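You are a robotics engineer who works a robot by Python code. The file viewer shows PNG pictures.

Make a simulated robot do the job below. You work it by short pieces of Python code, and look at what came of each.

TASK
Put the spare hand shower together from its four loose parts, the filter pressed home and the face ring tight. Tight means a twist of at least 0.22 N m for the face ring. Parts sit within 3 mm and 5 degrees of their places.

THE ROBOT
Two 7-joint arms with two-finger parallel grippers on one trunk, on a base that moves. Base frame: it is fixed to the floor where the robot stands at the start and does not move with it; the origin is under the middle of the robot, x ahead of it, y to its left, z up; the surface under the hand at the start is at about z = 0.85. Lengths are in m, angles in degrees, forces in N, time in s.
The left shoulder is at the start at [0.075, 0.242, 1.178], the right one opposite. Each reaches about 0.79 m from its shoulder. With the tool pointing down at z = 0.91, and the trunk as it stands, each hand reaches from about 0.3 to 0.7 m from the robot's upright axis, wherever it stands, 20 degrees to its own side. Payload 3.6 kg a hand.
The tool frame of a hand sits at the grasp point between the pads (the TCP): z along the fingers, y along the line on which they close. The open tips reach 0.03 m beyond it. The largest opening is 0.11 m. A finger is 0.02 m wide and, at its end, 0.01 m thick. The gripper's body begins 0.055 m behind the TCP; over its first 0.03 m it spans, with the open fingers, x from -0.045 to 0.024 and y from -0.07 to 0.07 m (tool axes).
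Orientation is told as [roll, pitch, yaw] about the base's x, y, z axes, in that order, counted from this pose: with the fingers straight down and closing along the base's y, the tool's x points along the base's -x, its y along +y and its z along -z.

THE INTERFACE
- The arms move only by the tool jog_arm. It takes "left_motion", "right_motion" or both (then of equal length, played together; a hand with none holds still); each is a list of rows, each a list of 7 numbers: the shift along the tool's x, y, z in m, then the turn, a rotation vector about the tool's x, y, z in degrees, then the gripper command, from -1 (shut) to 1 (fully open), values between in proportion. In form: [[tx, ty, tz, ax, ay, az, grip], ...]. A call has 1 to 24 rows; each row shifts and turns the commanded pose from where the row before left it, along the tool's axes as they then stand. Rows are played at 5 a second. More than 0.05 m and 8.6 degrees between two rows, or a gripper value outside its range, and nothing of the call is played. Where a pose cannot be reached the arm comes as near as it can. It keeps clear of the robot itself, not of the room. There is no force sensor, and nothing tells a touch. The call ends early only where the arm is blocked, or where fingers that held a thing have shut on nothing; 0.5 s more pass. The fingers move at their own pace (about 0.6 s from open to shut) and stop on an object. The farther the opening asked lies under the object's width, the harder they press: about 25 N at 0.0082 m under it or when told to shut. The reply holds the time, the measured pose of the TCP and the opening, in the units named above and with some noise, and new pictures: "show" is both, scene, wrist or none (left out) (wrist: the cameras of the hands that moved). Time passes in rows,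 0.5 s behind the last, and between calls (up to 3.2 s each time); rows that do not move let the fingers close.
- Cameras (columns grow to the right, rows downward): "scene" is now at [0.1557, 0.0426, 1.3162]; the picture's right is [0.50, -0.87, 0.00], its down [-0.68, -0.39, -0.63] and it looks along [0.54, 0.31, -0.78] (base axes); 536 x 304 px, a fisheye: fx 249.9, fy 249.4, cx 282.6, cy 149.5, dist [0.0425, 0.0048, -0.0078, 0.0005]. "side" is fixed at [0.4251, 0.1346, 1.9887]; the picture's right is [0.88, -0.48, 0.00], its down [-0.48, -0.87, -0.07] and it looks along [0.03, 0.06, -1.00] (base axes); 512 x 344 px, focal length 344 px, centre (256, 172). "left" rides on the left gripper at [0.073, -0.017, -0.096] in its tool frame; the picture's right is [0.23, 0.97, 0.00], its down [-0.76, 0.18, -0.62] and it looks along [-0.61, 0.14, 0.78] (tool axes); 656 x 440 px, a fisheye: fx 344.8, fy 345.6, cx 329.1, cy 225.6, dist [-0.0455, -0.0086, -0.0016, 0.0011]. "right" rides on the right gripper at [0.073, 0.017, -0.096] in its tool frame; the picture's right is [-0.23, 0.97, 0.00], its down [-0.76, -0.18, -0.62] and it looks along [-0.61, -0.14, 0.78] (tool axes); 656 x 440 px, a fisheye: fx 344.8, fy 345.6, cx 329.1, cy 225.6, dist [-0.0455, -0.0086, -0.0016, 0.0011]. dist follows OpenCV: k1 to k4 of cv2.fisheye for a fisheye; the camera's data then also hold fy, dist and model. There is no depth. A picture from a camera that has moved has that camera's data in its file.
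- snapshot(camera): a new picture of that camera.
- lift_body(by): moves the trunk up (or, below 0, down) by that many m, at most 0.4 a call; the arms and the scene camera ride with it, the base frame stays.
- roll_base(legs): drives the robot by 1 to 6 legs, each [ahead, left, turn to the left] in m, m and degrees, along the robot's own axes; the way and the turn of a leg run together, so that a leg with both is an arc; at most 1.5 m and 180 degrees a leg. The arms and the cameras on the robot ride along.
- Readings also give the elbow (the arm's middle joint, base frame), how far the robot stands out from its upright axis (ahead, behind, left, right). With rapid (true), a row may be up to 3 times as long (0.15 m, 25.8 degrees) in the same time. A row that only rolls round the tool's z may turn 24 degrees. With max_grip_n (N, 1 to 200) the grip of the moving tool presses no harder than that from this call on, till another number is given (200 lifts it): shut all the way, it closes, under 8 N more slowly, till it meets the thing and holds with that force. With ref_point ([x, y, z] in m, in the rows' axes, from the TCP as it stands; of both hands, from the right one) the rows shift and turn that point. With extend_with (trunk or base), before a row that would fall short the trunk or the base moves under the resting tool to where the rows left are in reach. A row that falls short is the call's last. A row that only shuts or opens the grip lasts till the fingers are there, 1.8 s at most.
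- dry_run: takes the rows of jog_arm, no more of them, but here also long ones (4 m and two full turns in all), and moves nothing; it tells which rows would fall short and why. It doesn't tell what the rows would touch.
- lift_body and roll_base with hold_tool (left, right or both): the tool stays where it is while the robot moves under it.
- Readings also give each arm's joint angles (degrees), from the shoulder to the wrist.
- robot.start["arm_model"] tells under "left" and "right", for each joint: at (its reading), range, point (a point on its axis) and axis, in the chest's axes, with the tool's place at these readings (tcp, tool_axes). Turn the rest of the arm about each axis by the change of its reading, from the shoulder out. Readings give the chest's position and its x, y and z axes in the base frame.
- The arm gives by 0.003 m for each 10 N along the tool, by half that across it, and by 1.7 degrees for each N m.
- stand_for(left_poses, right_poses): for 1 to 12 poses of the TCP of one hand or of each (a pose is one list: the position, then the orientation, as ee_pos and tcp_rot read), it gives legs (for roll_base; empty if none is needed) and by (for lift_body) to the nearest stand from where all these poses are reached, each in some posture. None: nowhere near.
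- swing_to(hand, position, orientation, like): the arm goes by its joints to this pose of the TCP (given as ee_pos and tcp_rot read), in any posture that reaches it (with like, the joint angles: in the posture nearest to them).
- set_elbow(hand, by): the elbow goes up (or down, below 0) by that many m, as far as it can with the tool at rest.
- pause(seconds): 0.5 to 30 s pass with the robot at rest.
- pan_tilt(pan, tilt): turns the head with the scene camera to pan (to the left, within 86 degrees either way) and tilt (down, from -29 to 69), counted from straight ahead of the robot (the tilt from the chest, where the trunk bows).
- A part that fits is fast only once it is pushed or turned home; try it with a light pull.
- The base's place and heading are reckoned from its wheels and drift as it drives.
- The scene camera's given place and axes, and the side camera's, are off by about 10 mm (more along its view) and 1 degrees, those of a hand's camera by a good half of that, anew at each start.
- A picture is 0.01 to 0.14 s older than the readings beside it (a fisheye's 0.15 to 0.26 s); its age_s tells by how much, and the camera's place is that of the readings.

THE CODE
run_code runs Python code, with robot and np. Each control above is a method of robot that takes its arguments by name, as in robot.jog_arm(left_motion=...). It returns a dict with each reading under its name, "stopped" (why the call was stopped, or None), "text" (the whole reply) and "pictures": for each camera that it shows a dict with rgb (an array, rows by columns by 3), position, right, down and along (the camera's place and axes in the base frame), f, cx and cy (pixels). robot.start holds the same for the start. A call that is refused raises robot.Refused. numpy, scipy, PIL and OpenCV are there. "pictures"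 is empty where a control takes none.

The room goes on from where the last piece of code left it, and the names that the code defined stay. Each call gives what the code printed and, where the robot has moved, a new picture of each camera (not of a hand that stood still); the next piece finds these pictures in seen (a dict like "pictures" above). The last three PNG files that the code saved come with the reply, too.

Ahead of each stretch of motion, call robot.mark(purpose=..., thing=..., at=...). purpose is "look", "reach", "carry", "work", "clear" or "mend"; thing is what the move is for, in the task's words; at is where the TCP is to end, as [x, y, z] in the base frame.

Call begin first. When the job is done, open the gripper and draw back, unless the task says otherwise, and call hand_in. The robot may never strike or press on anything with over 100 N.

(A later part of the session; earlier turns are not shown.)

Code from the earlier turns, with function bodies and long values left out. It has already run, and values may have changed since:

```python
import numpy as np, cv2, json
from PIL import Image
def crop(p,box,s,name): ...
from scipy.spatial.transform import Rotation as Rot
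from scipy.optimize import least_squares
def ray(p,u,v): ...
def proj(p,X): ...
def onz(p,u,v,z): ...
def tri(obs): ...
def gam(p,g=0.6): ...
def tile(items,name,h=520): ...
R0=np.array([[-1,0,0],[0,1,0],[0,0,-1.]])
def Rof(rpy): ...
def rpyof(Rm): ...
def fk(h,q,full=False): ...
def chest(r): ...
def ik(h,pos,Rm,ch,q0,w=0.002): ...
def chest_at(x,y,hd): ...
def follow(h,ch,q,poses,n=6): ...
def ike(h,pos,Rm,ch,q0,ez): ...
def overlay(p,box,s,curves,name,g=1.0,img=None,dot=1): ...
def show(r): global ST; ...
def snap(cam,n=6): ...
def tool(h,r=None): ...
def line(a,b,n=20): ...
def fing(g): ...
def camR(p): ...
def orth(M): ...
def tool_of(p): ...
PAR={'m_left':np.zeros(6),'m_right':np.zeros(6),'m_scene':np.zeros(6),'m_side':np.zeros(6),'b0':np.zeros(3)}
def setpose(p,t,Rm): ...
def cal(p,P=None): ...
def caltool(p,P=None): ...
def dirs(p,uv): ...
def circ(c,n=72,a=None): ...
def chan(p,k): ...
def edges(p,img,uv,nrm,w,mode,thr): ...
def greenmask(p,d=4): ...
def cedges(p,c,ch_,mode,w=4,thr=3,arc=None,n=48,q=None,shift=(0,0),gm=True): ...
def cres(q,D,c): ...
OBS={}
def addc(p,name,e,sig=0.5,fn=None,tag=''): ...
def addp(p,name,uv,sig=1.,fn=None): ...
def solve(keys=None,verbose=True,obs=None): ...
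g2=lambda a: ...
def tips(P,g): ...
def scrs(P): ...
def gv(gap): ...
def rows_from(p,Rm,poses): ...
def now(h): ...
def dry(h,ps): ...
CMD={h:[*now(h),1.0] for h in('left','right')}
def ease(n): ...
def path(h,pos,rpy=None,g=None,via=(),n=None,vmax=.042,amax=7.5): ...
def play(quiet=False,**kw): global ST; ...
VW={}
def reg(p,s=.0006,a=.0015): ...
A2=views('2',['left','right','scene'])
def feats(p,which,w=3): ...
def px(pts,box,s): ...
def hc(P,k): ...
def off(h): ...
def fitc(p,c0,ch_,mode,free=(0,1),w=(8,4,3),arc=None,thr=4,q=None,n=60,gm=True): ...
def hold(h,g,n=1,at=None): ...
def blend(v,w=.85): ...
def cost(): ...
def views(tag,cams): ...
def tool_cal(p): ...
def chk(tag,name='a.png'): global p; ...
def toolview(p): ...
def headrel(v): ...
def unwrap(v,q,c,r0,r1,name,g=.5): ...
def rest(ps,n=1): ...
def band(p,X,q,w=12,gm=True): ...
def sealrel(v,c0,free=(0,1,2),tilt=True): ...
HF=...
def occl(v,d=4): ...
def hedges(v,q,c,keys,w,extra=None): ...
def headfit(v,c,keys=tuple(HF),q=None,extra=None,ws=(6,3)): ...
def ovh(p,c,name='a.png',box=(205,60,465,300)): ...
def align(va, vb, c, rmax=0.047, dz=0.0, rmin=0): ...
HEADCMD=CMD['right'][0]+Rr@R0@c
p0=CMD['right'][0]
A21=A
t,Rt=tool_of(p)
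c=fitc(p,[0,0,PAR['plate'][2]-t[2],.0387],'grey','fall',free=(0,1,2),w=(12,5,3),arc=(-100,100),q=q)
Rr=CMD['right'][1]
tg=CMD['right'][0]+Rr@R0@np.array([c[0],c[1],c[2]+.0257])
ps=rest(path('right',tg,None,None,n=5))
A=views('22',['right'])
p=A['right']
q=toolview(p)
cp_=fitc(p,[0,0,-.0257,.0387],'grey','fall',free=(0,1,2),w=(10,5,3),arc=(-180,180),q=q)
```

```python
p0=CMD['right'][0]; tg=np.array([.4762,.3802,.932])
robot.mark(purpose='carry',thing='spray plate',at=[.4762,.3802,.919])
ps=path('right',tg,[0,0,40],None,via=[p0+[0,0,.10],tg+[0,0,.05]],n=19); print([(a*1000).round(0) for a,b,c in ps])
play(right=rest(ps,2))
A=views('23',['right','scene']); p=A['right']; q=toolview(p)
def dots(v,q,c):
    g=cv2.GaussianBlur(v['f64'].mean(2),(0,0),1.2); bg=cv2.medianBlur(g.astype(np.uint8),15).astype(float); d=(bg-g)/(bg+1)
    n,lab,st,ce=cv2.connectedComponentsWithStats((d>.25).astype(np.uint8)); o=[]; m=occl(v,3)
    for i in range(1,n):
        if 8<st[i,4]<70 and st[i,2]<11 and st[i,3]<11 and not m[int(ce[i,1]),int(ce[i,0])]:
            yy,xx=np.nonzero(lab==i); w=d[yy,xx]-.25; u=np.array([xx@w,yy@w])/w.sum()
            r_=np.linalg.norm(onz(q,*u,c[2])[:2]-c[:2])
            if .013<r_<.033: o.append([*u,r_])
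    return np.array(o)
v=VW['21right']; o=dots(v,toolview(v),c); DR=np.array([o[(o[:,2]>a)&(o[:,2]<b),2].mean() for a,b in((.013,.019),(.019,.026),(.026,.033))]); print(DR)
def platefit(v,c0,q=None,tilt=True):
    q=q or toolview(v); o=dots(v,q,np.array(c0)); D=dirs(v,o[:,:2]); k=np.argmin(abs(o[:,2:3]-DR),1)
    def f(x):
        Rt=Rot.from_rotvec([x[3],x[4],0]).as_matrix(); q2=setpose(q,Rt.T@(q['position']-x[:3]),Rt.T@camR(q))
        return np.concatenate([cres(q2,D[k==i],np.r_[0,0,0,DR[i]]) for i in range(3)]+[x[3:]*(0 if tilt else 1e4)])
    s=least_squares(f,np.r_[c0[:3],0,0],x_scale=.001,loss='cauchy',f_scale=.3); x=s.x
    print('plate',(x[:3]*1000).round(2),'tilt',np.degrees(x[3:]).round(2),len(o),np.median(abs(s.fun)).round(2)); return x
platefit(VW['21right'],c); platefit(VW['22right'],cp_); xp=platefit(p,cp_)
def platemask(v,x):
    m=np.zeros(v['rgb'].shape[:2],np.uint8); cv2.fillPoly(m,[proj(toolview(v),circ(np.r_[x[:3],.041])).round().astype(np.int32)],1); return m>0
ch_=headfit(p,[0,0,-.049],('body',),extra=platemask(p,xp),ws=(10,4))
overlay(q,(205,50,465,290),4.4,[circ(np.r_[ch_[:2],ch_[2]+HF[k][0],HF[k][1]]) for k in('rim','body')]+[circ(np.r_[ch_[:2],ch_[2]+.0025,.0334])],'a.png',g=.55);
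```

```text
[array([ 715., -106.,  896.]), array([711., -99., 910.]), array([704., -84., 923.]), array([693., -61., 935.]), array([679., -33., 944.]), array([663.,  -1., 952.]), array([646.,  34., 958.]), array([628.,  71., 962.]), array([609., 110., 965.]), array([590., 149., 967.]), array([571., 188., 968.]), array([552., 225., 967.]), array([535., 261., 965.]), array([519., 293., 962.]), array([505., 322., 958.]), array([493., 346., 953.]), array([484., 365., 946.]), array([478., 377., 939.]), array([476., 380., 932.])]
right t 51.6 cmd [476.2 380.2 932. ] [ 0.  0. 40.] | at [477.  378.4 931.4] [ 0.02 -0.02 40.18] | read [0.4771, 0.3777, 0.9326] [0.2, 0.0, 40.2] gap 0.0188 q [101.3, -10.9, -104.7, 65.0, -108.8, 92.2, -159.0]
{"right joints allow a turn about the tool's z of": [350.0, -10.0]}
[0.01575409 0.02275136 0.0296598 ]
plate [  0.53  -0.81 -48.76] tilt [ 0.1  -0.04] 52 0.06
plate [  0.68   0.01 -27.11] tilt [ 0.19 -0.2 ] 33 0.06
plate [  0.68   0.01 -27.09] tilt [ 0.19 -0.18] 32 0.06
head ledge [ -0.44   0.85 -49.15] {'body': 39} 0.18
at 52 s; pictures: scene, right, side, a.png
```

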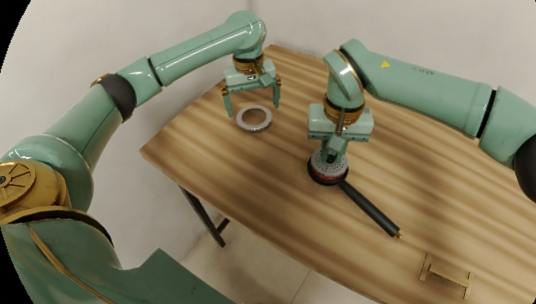

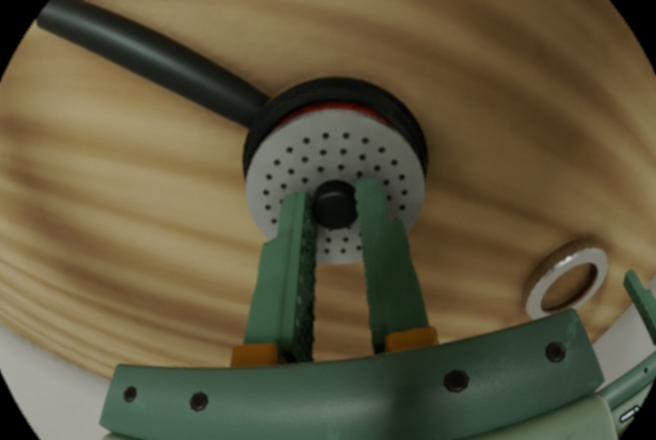

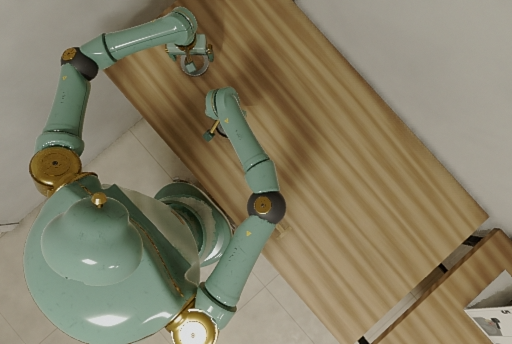

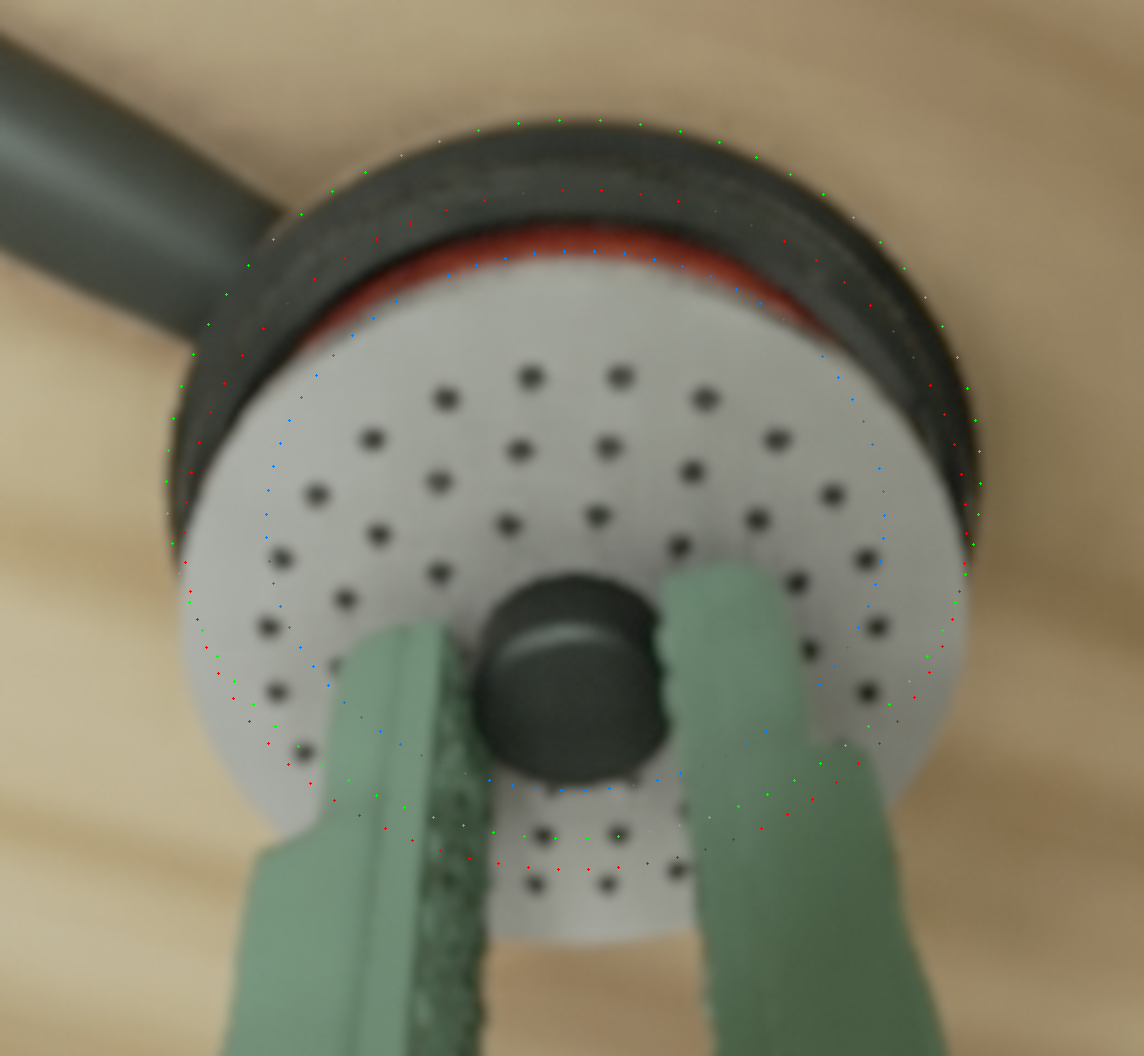

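```python
v=VW['21right']; reg(v,.0008); addc(v,'plate',cedges(v,c,'grey','fall',3,3,arc=(-110,110),q=toolview(v)))
v=VW['22right']; reg(v,.0008); addc(v,'plate',cedges(v,cp_,'grey','fall',3,3,arc=(-110,110),q=toolview(v)))
PAR['pth']=np.array([.004])
addc(A2['right'],'plateB',px([(1200-980,103),(1300-980,138),(1400-980,210),(1480-980,295),(1540-980,390),(1565-980,470)],(35,230),8.75),.6,fn=lambda P:P['plate']-[0,0,P['pth'][0],0])
solve(keys=['plate','pth','m_right','seal']+[k for k in PAR if k.startswith('v_') and 'right' in k],obs=[k for k in OBS if 'right' in k[0]])
```

```text
plate [ 715.7 -107.4  862.3   38.8] +- [0.9 0.6 1.  0.3]
pth [4.9] +- [0.6]
m_right [-3.6 -5.8 -2.2  5.1  9.  -6.1] +- [0.2 0.2 0.2 1.6 1.3 1.1]
seal [446.8  33.  870.6  33.4] +- [0.5 0.4 0.9 0.2]
v_0right [ 0.4  0.3  0.4  0.6 -1.1  0.1] +- [0.6 0.6 0.6 1.1 1.4 1.1]
v_1right [ 0.1  0.4 -0.3 -0.6  0.   1.5] +- [0.6 0.7 0.5 1.1 1.2 1.2]
v_2right [ 0.6 -0.  -1.2 -0.1  0.4  0. ] +- [0.5 0.5 0.7 1.4 1.3 1.2]
v_13right [-0.5 -0.5  1.2 -0.3 -0.4 -1.3] +- [0.4 0.5 0.7 1.4 1.3 1.4]
v_21right [ 0.1  0.2 -0.6  0.2  0.1  0.1] +- [0.6 0.5 0.6 1.5 1.5 1.5]
v_22right [-0.2  0.6  0.1  0.3  0.1  0.1] +- [0.6 0.5 0.5 1.5 1.5 1.5]
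{'right/tips': 0.55, 'right/scr': 0.17, '0right/knob_pt': 0.54, '0right/head_pt': 1.18, '0right/brass_pt': 0.62, '1right/head_pt': 1.68, '1right/knob_pt': 0.43, '1right/brass_pt': 0.39, '2right/knob_pt': 0.83, '0right/filter': 0.27, '0right/seal': 0.12, '0right/ring': 0.47, '0right/ringo': 0.13, '0right/plate': 0.19, '1right/filter': 0.14, '1right/seal': 0.16, '1right/ring': 0.3, '1right/ringo': 0.3, '1right/plate': 0.15, '2right/seal': 0.19, '2right/plate': 0.15, '0right/filtB': 0.34, '13right/seal': 0.17, '13right/plate': 0.48, '21right/plate': 0.15, '22right/plate': 0.12, '2right/plateB': 0.17}
at 52 s; pictures: none, as the robot has not moved
```

```python
Rr=CMD['right'][1]; tg=CMD['right'][0]+Rr@R0@np.array([-.0014,.0008,-.0080])
play(right=rest(path('right',tg,None,None,n=3),2))
def pchk(tag,zl):
    global p,q,xp,ch_
    A=views(tag,['right']); p=A['right']; q=toolview(p); xp=platefit(p,xp[:3])
    ch_=headfit(p,[xp[0],xp[1],zl],('body',),extra=platemask(p,xp),ws=(8,3))
    overlay(q,(205,60,465,300),4.4,[circ(np.r_[ch_[:2],ch_[2]+HF[k][0],HF[k][1]]) for k in('rim','body')],'a.png',g=.55)
pchk('24',-.0412)
```

```text
right t 52.7 cmd [474.6 379.9 924. ] [ 0.  0. 40.] | at [474.  380.2 924.1] [ 0.04  0.02 40.17] | read [0.4747, 0.3789, 0.9248] [0.1, 0.0, 40.2] gap 0.0188 q [100.4, -11.1, -105.1, 65.1, -109.2, 91.4, -158.2]
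{"right joints allow a turn about the tool's z of": [350.0, -10.0]}
plate [  0.6    0.01 -27.08] tilt [ 0.17 -0.16] 32 0.06
head ledge [  1.17  -1.22 -40.88] {'body': 42} 0.18
at 53 s; pictures: scene, right, side, a.png
```

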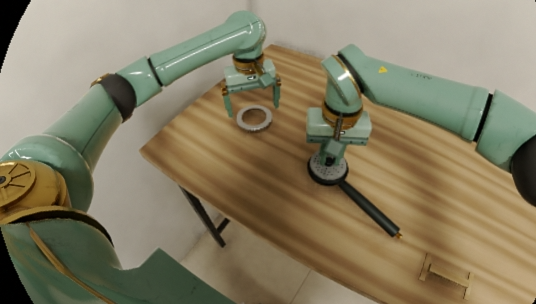

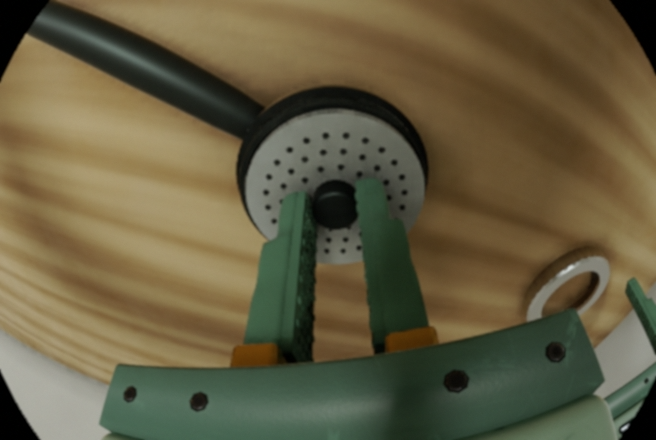

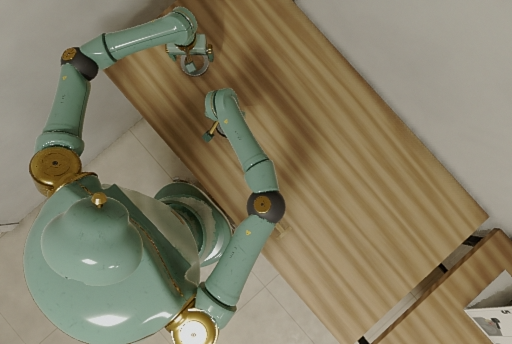

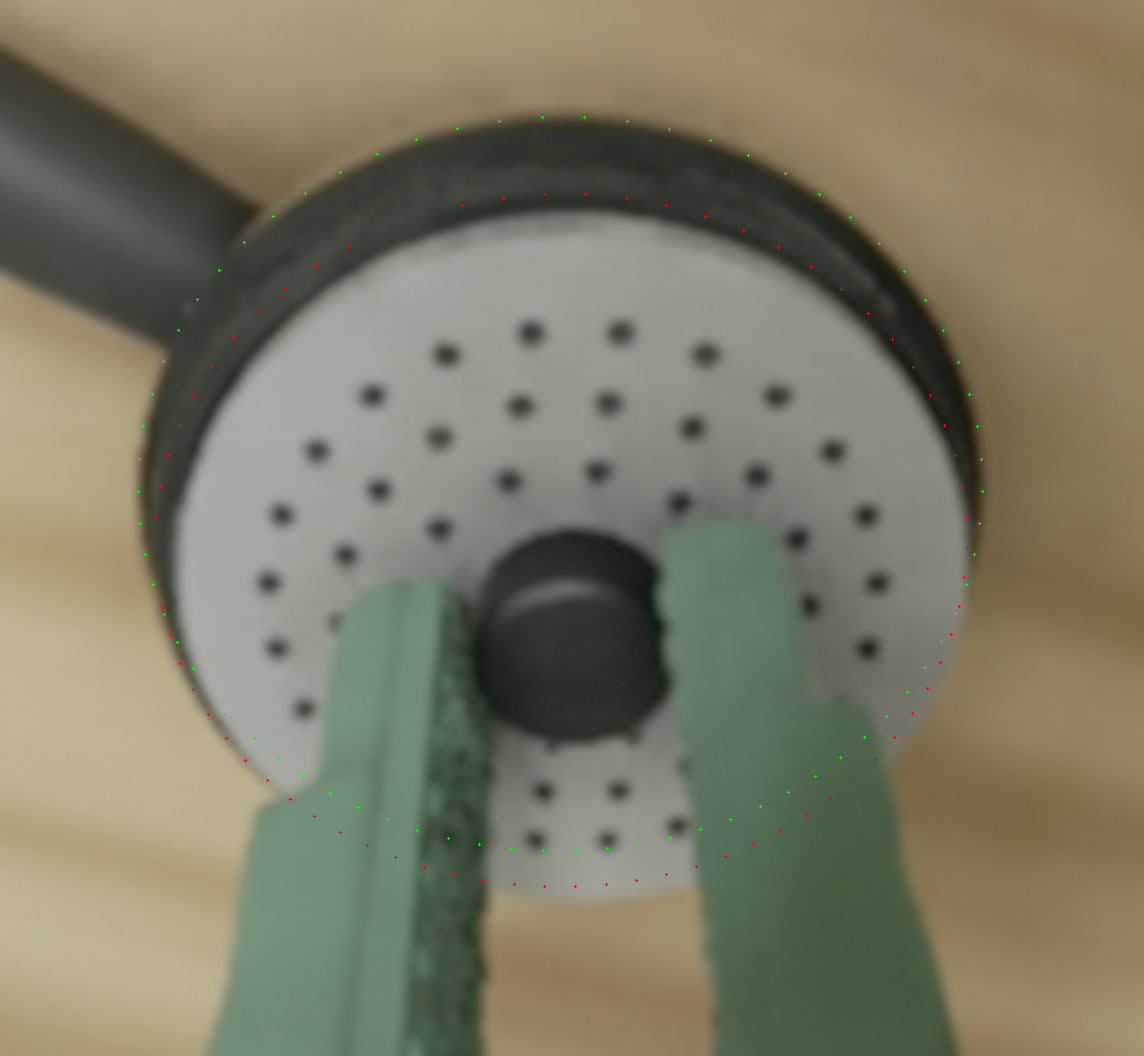

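```python
t1=CMD['right'][0]+Rr@R0@np.array([.0003,-.0011,0])
play(right=[(t1-[0,0,z],Rr,-1) for z in(0,.0003,.001,.002,.0035,.005,.005)])
pchk('25',-.036)
```

```text
right t 54.2 cmd [475.6 379.3 919. ] [ 0.  0. 40.] | at [476.1 378.7 921.2] [-0.02 -0.1  40.14] | read [0.4755, 0.378, 0.9218] [-0.1, -0.2, 40.2] gap 0.0188 q [100.1, -11.1, -105.3, 65.0, -109.4, 91.1, -158.1]
{"right joints allow a turn about the tool's z of": [350.0, -10.0]}
plate [  0.6   -0.   -27.09] tilt [ 0.09 -0.05] 32 0.06
head ledge [  0.63   0.14 -37.73] {'body': 44} 0.22
at 54 s; pictures: scene, right, side, a.png
```

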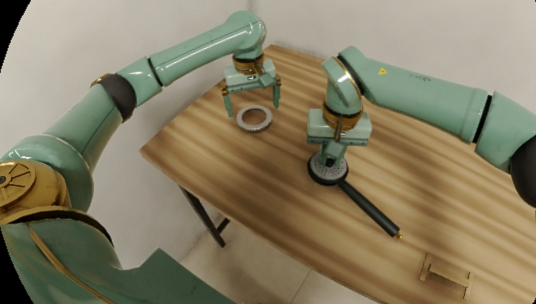

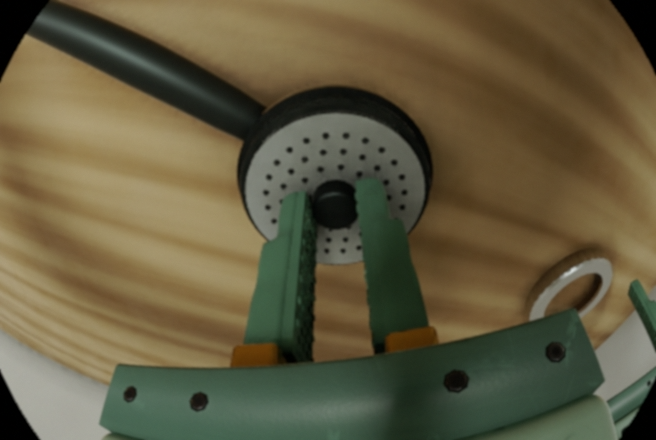

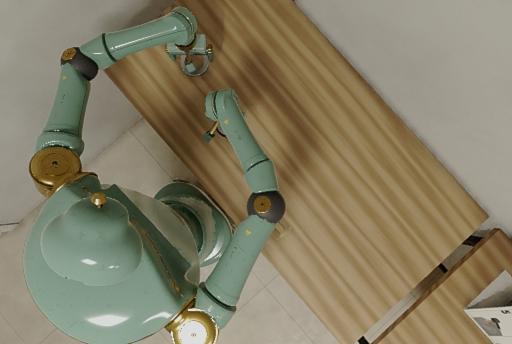

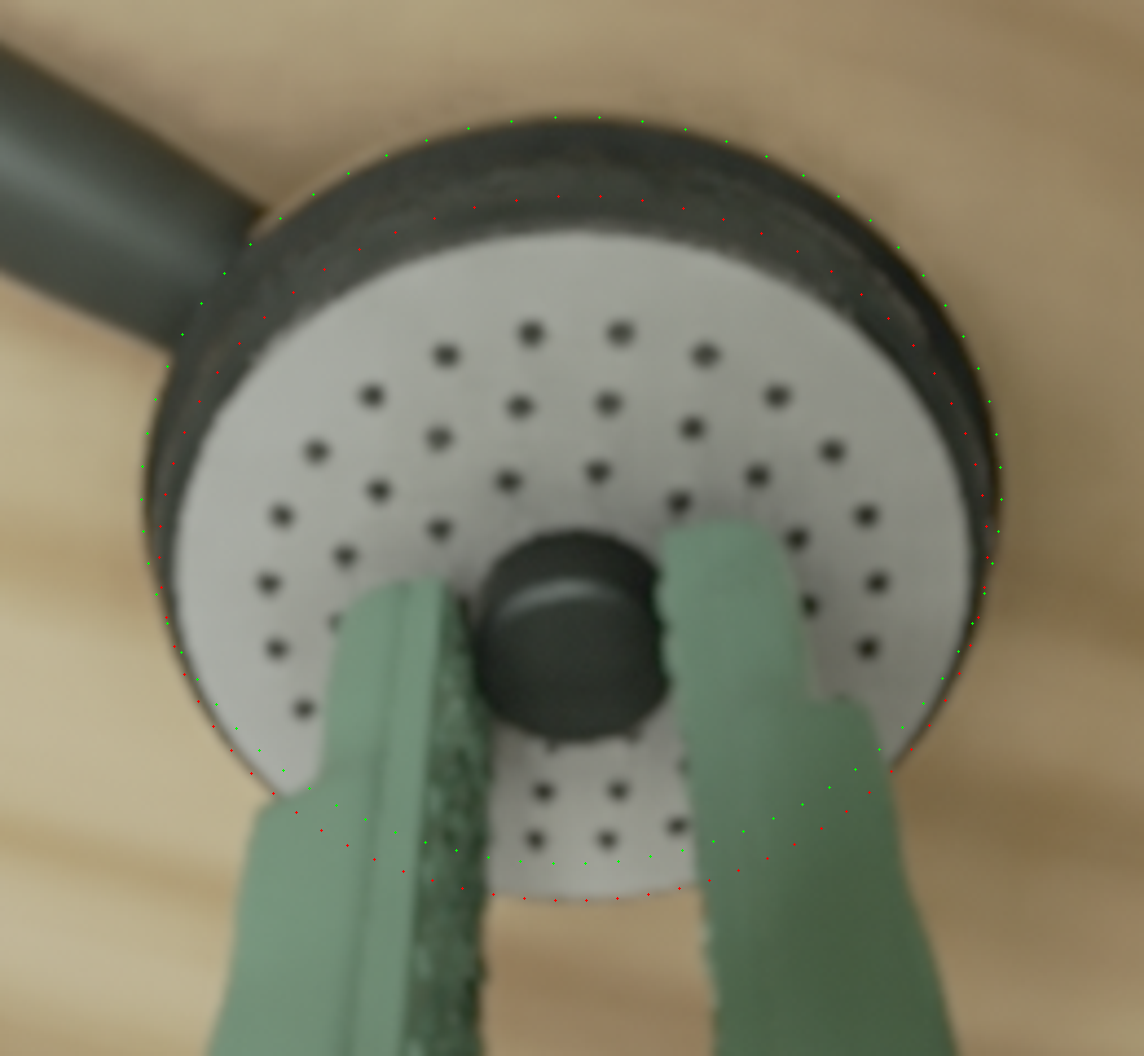

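```python
v=VW['23right']; t,Rt=tool_of(v); q=cal(v)
Hc=t+Rt@R0@np.array([-.00044,.00085,-.04915]); print('head',Hc)
def hsil(v,q,x,Hc,ss):
    # x: heading, z, tilt ; returns silhouette edge points at stations ss
    d=np.array([np.cos(x[0]),np.sin(x[0]),0]); o=[]
    for s_ in ss:
        C=np.r_[Hc[:2],x[1]]+d*s_; n=np.cross(d,C-q['position']); n/=np.linalg.norm(n); row=[]
        for sg in(1,-1):
            uv=proj(q,C+sg*n*.013); nr=uv-proj(q,C); nr/=np.linalg.norm(nr)
            e=edges(v,chan(v,'lum'),uv,nr,min(12,np.linalg.norm(uv-proj(q,C))*.9),'rise',4)
            if len(e): r_=ray(q,*e[0]); m=np.cross(d,r_); m/=np.linalg.norm(m); row.append((q['position']-C)@m*np.sign(m@n))
        o.append([s_,(row[0]+row[1])/2,(row[0]-row[1])/2] if len(row)==2 else [s_,np.nan,np.nan])
    return np.array(o)
SDn=snap('side'); SDn['name']='25side'
x=[np.radians(-96.5),.8715]
for vv in(v,VW['23scene'],A21['scene']):
    print(vv['name']); print((hsil(vv,cal(vv),x,Hc,np.arange(.06,.2,.015))*1000).round(1).T)
d=np.array([np.cos(x[0]),np.sin(x[0]),0])
overlay(q,(0,0,450,280),3,[np.r_[Hc[:2],x[1]]+d*np.arange(0,.22,.01)[:,None]],'a.png',g=.6,dot=2);
```

```text
head [0.47612453 0.37834248 0.88309871]
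23right
[[ 60.   75.   90.  105.  120.  135.  150.  165.  180.  195. ]
 [ -1.6  -1.8  -2.1  -2.2  -2.3  -2.5  -2.7   nan   nan   nan]
 [ 10.2  10.6  11.1  11.5  11.7  11.7  11.7   nan   nan   nan]]
23scene
[[ 60.   75.   90.  105.  120.  135.  150.  165.  180.  195. ]
 [ -2.   -2.2  -2.3  -2.5  -2.6  -2.8  -2.9  -3.1  -3.3  -3.4]
 [ 10.4  10.9  11.3  11.7  11.8  11.7  11.8  11.6  11.6  11.9]]
21scene
[[ 60.   75.   90.  105.  120.  135.  150.  165.  180.  195. ]
 [ -1.9  -2.   -2.2  -2.5  -2.5  -2.7  -2.8  -2.9  -3.2  -3.3]
 [ 10.4  10.9  11.3  11.7  11.7  11.7  11.7  11.6  11.6  11.8]]
at 54 s; pictures: a.png
```

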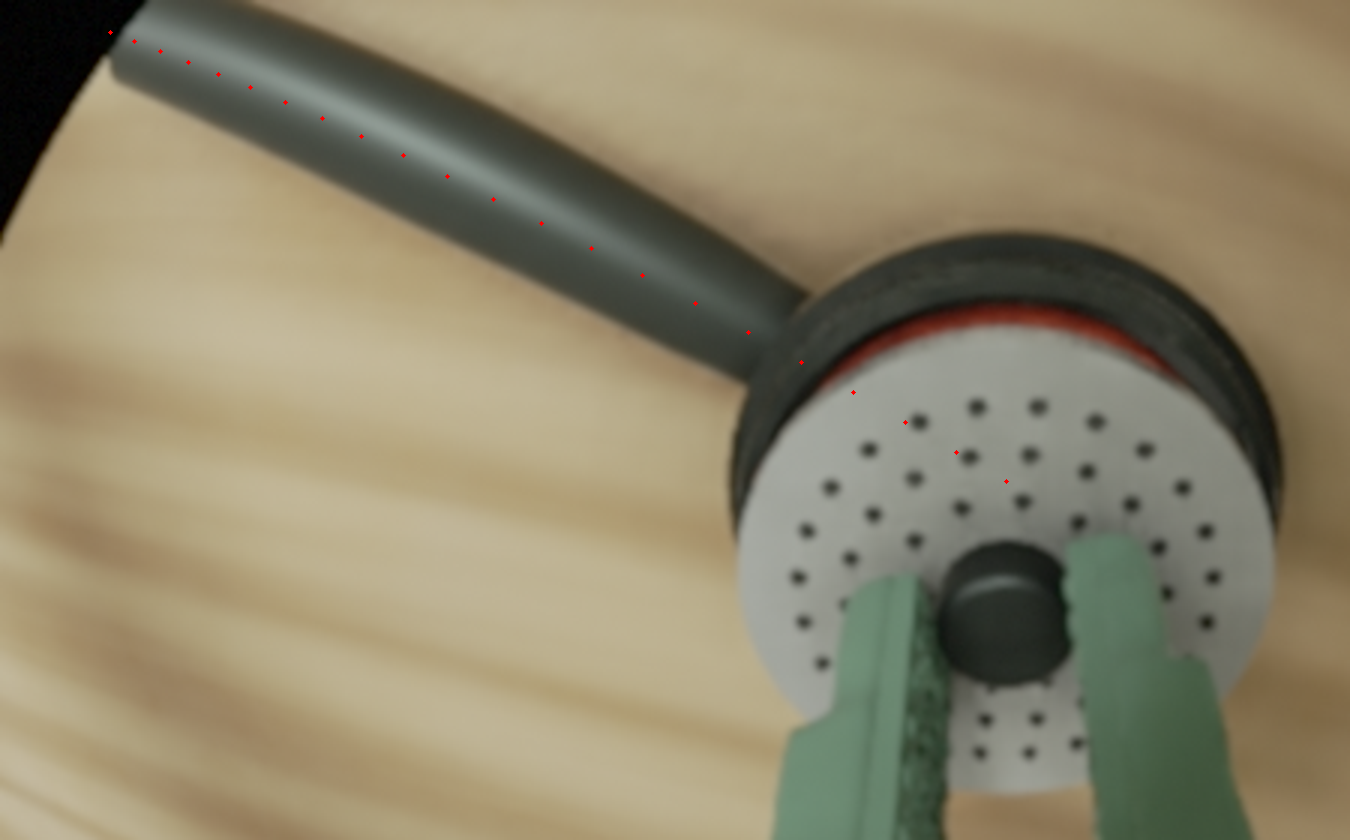

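```python
hd_=np.radians(-97.2); dH=np.array([np.cos(hd_),np.sin(hd_),0]); Rh=Rof([0,-30,82.8])
G=np.r_[Hc[:2]+[0,.001],.870]+dH*.17-Rh[:,2]*.0167; print(G)
hov=G-Rh[:,2]*.035
p0=CMD['right'][0]; sv=list(CMD['right'])
pre=[(p0+[0,0,.0015],Rr,gv(.03)),(p0+[0,0,.002],Rr,gv(.035)),(p0+[0,0,.002],Rr,gv(.04)),(p0+[0,0,.008],Rr,gv(.045))]
CMD['right']=list(pre[-1]); ps=pre+path('right',hov,Rh,gv(.056),via=[p0+[0,0,.06],hov+[0,0,.05]],n=12); CMD['right']=sv
print(robot.dry_run(right_motion=rows_from(sv[0],sv[1],ps+[(G,Rh,0)]))['text'])
print([(a*1000).round(0) for a,b,c in ps])
follow('right',chest(ST),ST['right_joint angles'],[[*hov,0,-30,82.8],[*G,0,-30,82.8]]);
```

```text
[0.45377135 0.20239882 0.88446262]
every row is in reach
[array([476., 379., 920.]), array([476., 379., 921.]), array([476., 379., 921.]), array([476., 379., 927.]), array([475., 378., 934.]), array([474., 370., 944.]), array([472., 354., 952.]), array([470., 332., 958.]), array([467., 307., 960.]), array([463., 281., 959.]), array([460., 254., 956.]), array([457., 230., 950.]), array([455., 209., 942.]), array([453., 194., 932.]), array([452., 186., 921.]), array([452., 185., 915.])]
right [np.float64(0.4515780193669567), np.float64(0.18503681319259987), np.float64(0.9147735133756555), 0, -30, 82.8] [  99.   42. -111.  126. -128.   53. -170.] 0.0 elbow [ 0.46 -0.18  1.17]
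right [np.float64(0.453771350954332), np.float64(0.20239882046560323), np.float64(0.8844626242432001), 0, -30, 82.8] [  95.   38. -111.  122. -132.   51. -168.] 0.0 elbow [ 0.47 -0.16  1.15]
at 54 s; pictures: scene, side
```

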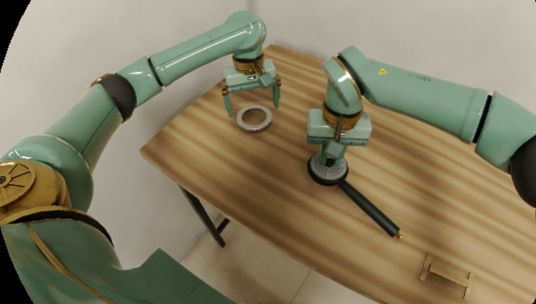

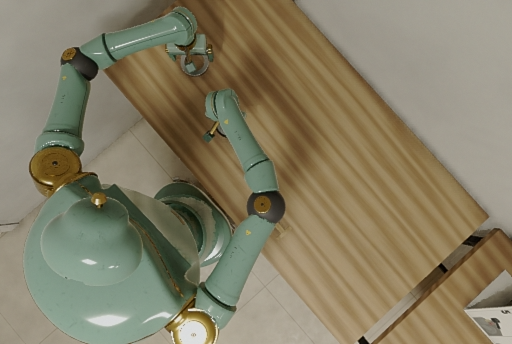

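```python
robot.mark(purpose='clear',thing='spray plate',at=list(map(float,p0+[0,0,.002])))
play(right=[(p0+[0,0,.001],Rr,-1),(p0+[0,0,.001],Rr,gv(.04))])
robot.mark(purpose='reach',thing='hand shower',at=list(map(float,G)))
play(right=rest(path('right',hov,Rh,gv(.056),via=[p0+[0,0,.07],hov+[0,0,.05]],n=14),2))
A26=views('26',['right','scene']); p=A26['right']; q=cal(p)
xw=platefit(A26['right'],np.r_[Hc[:2],Hc[2]+.0106],q=q) if len(dots(p,q,np.r_[Hc[:2],Hc[2]+.0106]))>10 else None
print((hsil(p,q,[hd_,.870],Hc,np.arange(.06,.2,.015))*1000).round(1).T)
t,Rt=tool_of(p); print('handle pt in tool',Rt.T@(np.r_[Hc[:2],.87]+dH*.17-t)*1000)
```

```text
right t 54.9 cmd [475.6 379.3 920. ] [ 0.  0. 40.] | at [474.5 377.4 918. ] [-0.14 -0.05 40.13] | read [0.4758, 0.3784, 0.9203] [-0.1, -0.1, 40.2] gap 0.0399 q [99.9, -11.1, -105.4, 65.1, -109.5, 91.0, -158.0]
{"right joints allow a turn about the tool's z of": [350.0, -10.0]}
right t 58.2 cmd [451.6 185.  914.8] [  0.  -30.   82.8] | at [451.  185.  914.8] [ -0.05 -30.08  82.7 ] | read [0.4514, 0.1838, 0.9143] [0.0, -30.0, 82.6] gap 0.0571 q [100.8, 42.0, -113.0, 126.3, -127.9, 50.7, -169.1]
{"right joints allow a turn about the tool's z of": [360.0, -50.0]}
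[[ 60.   75.   90.  105.  120.  135.  150.  165.  180.  195. ]
 [  nan   nan  -1.5  -1.6  -1.6  -1.8   0.3  -1.9  -1.4  -1.7]
 [  nan   nan  10.3  11.   11.2  11.3  13.3  11.4  11.2  11.2]]
handle pt in tool [-0.04246656 -0.20834714 51.38712416]
at 58 s; pictures: scene, right, side
```

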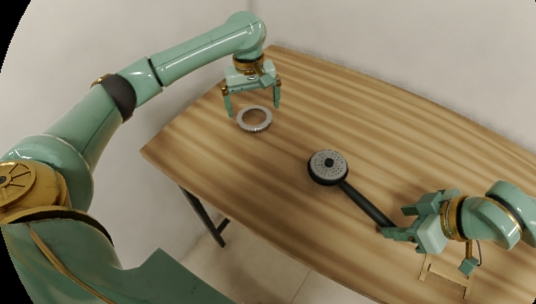

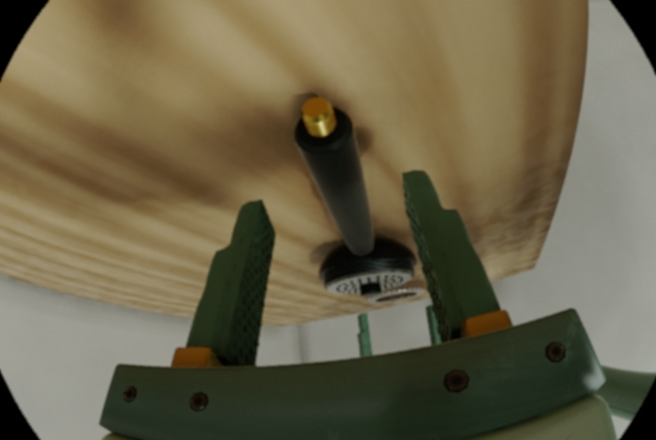

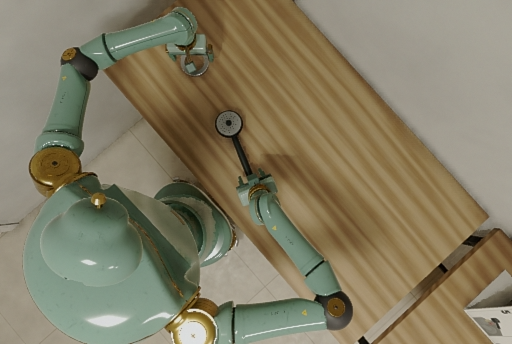

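```python
ax=np.r_[Hc[:2],.870]+dH*np.arange(0,.215,.005)[:,None]
im=overlay(q,(280,80,440,310),4.5,[ax,circ(np.r_[Hc[:2],Hc[2]+.0106,.0388])],'a.png',g=.55,dot=2)
Image.fromarray(gam(p,.5)).crop((308,228,428,308)).resize((1320,880),Image.BICUBIC).rotate(180).save('b.png')
C=np.r_[Hc[:2],.87]+dH*.17; n=np.cross(dH,C-q['position']); n/=np.linalg.norm(n); print(n)
```

```text
[ 0.97658787 -0.12337174  0.17622582]
at 58 s; pictures: a.png, b.png
```

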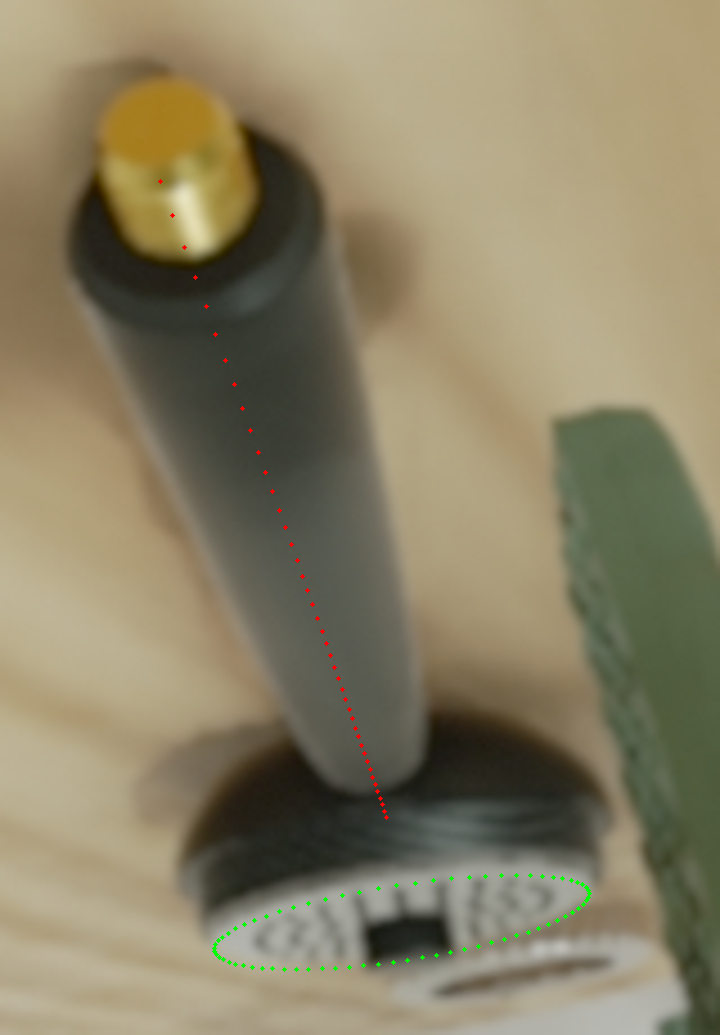

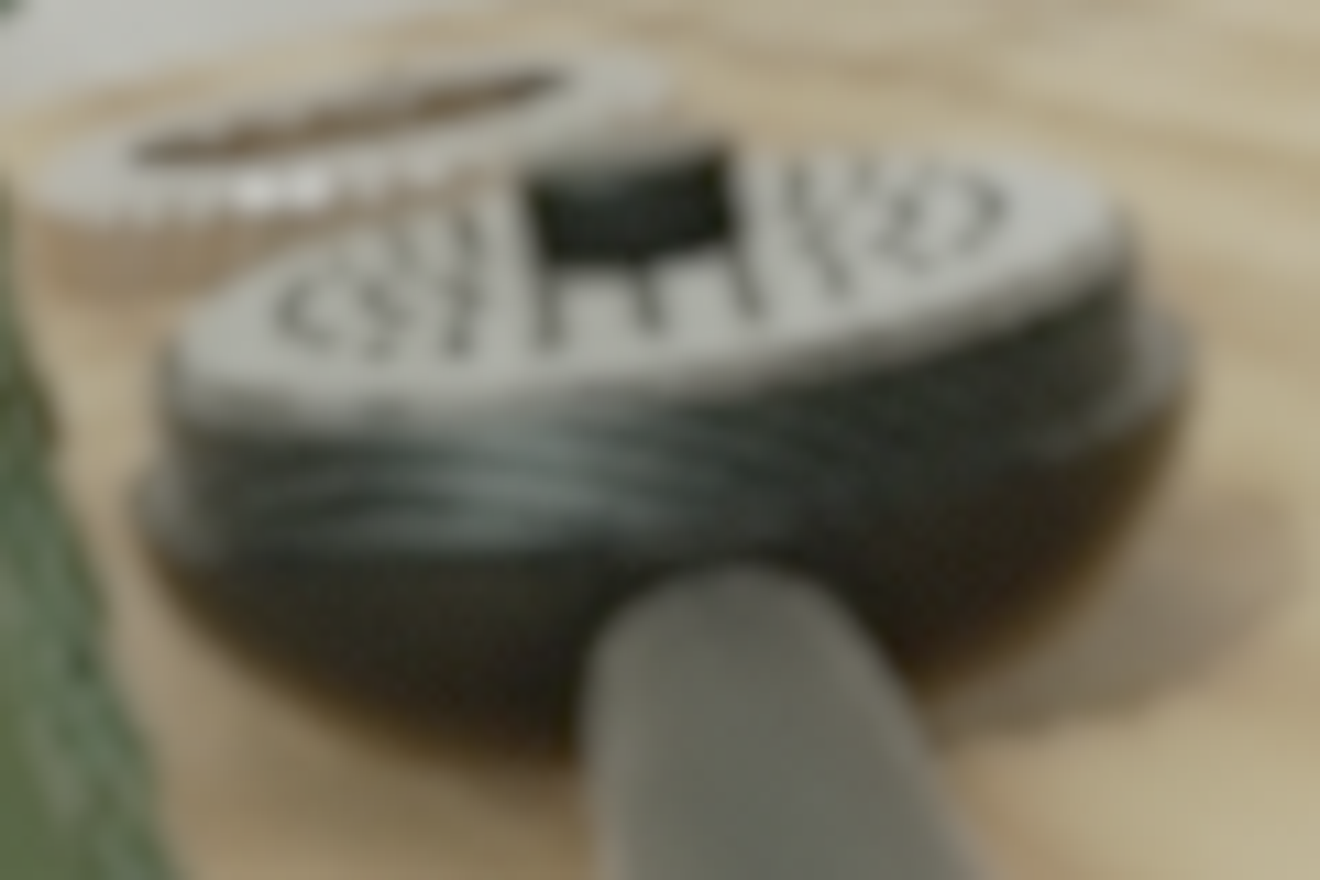

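```python
G2=G+Rh[:,1]*.0012
robot.mark(purpose='reach',thing='hand shower',at=list(map(float,G2)))
ps=rest(path('right',G2,None,None,n=6))
play(right=ps+hold('right',-1,1,ps[-1]),max_grip_n=24)
Rl=CMD['left'][1]; tg=CMD['left'][0]+Rl@np.array([-.0010,.0007,.0317])
robot.mark(purpose='reach',thing='face ring',at=list(map(float,tg)))
play(left=rest(path('left',tg,None,None,n=8),2))
A27=views('27',['left','right','scene']); p=A27['left']
def ringrel(v,c0,tilt=True,q=None,w=(8,3),show=None,chn='grey',outer=True):
    q=q or toolview(v); x=np.r_[c0[:3],0,0]; ri=PAR['ring'][3]
    for w_ in w:
        E=[(dirs(v,cedges(v,np.r_[x[:3],ri],chn,'rise',w_,2,None,60,q=q)),0,ri)]
        if outer: E.append((dirs(v,cedges(v,np.r_[x[:2],x[2]-.0005,RO],'grey','fall',w_,3,(-45,45),20,q=q)),-.0005,RO))
        def f(x):
            Rt=Rot.from_rotvec([x[3],x[4],0]).as_matrix(); q2=setpose(q,Rt.T@(q['position']-x[:3]),Rt.T@camR(q))
            return np.concatenate([cres(q2,D,np.r_[0,0,dz,r_]) for D,dz,r_ in E if len(D)]+[x[3:]*(0 if tilt else 1e4)])
        s=least_squares(f,x,x_scale=.001,loss='cauchy',f_scale=.4); x=s.x
    print('ring',(x[:3]*1000).round(2),'tilt',np.degrees(x[3:]).round(2),[len(e[0]) for e in E],np.median(abs(s.fun)).round(2)); return x
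RO=.0463
xr=ringrel(p,[0,0,-.013],outer=False); xr=ringrel(p,[0,0,-.013],tilt=False,outer=False)
```

```text
right t 60.5 cmd [452.6 202.5 884.5] [  0.  -30.   82.8] | at [452.7 202.1 885.1] [  0.07 -30.03  82.65] | read [0.4529, 0.2015, 0.8845] [0.1, -30.2, 82.7] gap 0.0242 q [99.0, 37.0, -116.4, 122.2, -131.9, 46.8, -163.7]
{"right joints allow a turn about the tool's z of": [360.0, -60.0]}
left t 62.6 cmd [479.4 623.2 883.3] [ 0.  0. 60.] | at [480.1 623.5 883.2] [-0.06  0.03 60.07] | read [0.4803, 0.6231, 0.8842] [-0.1, 0.0, 59.9] gap 0.1094 q [65.3, 48.1, -56.7, 83.2, 105.9, -115.2, 112.0]
{"left joints allow a turn about the tool's z of": [290.0, -60.0]}
ring [ -0.34   0.55 -11.11] tilt [-0.01  0.17] [60] 0.06
ring [ -0.3    0.57 -11.2 ] tilt [-0.  0.] [60] 0.08
at 63 s; pictures: scene, right, left, side
```

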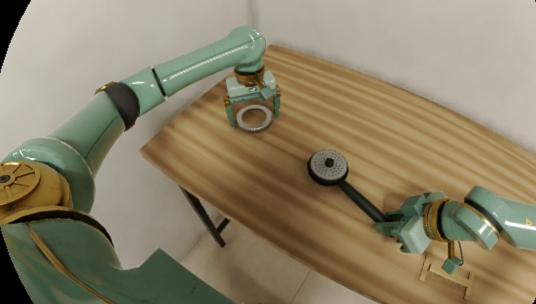

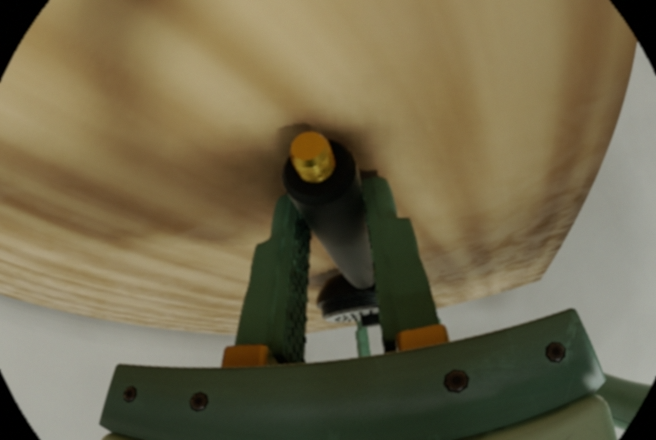

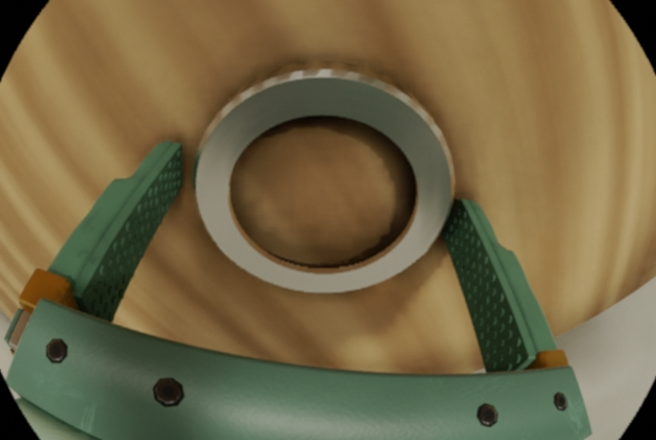

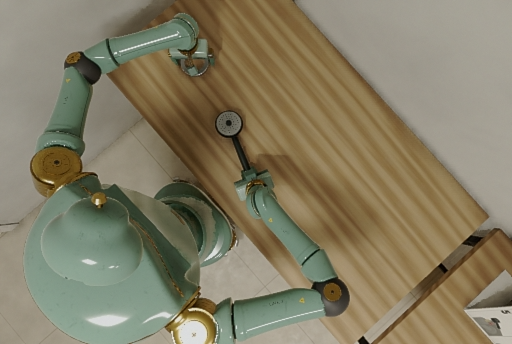

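```python
tg=CMD['left'][0]+Rl@R0@np.array([0,.0004,.0018])
play(left=[(tg,Rl,1.),(tg,Rl,-1),(tg,Rl,-1)],max_grip_n=8)
A=views('28',['left']); p=A['left']; xr=ringrel(p,[0,0,-.013],outer=False)
if .088<ST['left_finger_gap']<.1:
    p0=CMD['left'][0]; tg=np.array([.4785,.380,.933])
    robot.mark(purpose='carry',thing='face ring',at=[.4785,.380,.915])
    ps=path('left',tg,None,None,via=[p0+[0,0,.09],tg+[0,0,.03]],n=13); print([(a*1000).round(0) for a,b,c in ps])
    play(left=rest(ps,2))
    A29=views('29',['left','right','scene']); p=A29['left']; xr=ringrel(p,xr,outer=False)
```

```text
left t 64.3 cmd [479.  623.4 885.1] [ 0.  0. 60.] | at [479.  624.8 884.4] [ 0.07  0.1  59.99] | read [0.4788, 0.6237, 0.8856] [0.0, 0.1, 59.9] gap 0.0948 q [65.6, 48.1, -56.8, 83.2, 106.2, -115.5, 112.2]
{"left joints allow a turn about the tool's z of": [290.0, -60.0]}
ring [ -0.19   0.1  -12.85] tilt [-0.05  0.03] [60] 0.08
[array([479., 623., 892.]), array([479., 618., 906.]), array([479., 606., 922.]), array([479., 585., 935.]), array([479., 559., 945.]), array([479., 529., 951.]), array([479., 499., 954.]), array([479., 469., 955.]), array([479., 440., 954.]), array([479., 416., 950.]), array([479., 396., 946.]), array([479., 383., 939.]), array([478., 380., 933.])]
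left t 67.4 cmd [478.5 380.  933. ] [ 0.  0. 60.] | at [479.8 380.6 931.4] [ 0.17  0.03 59.96] | read [0.479, 0.379, 0.9314] [0.0, 0.1, 59.9] gap 0.0948 q [77.6, 28.2, -72.6, 100.4, 116.3, -124.4, 157.2]
{"left joints allow a turn about the tool's z of": [350.0, -20.0]}
ring [  0.12   0.26 -13.56] tilt [ 0.05 -0.75] [56] 0.13
at 67 s; pictures: scene, left, side
```

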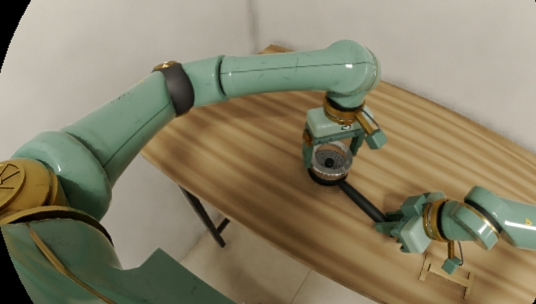

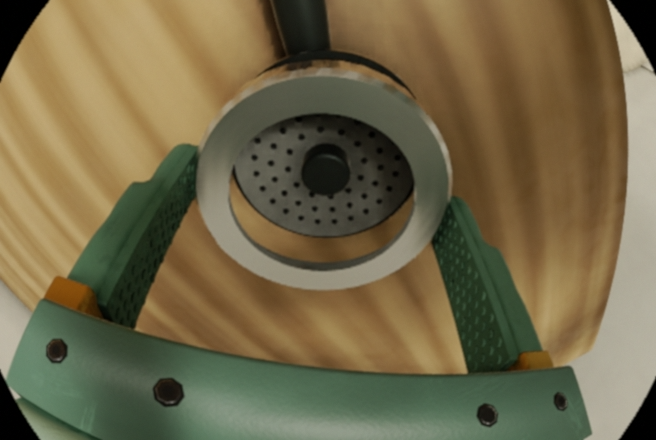

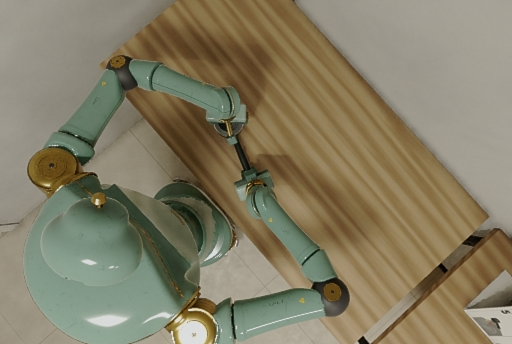

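```python
q=toolview(p); t,Rt=tool_of(p)
xp=platefit(p,np.r_[onz(q,325,165,.8915-t[2])]); xp=platefit(p,xp); xp0=platefit(p,xp,tilt=False)
XR=np.array([-.0002,.0001,-.01285])
overlay(q,(185,40,465,300),4,[circ(np.r_[XR,PAR['ring'][3]]),circ(np.r_[XR+[0,0,-.0005],RO]),circ(np.r_[XR+[0,0,-.017],.0475])]+[circ(np.r_[xp0[:3],r_]) for r_ in DR],'a.png',g=.7)
Image.fromarray(gam(A29['right'],.5)).crop((285,255,405,365)).resize((1080,990),Image.BICUBIC).rotate(180).save('b.png')
```

```text
plate [ -2.62   0.99 -38.09] tilt [-0.11 -0.54] 41 0.1
plate [ -2.62   0.99 -38.09] tilt [-0.11 -0.54] 41 0.1
plate [ -2.63   0.96 -37.9 ] tilt [-0. -0.] 41 0.1
at 67 s; pictures: a.png, b.png
```

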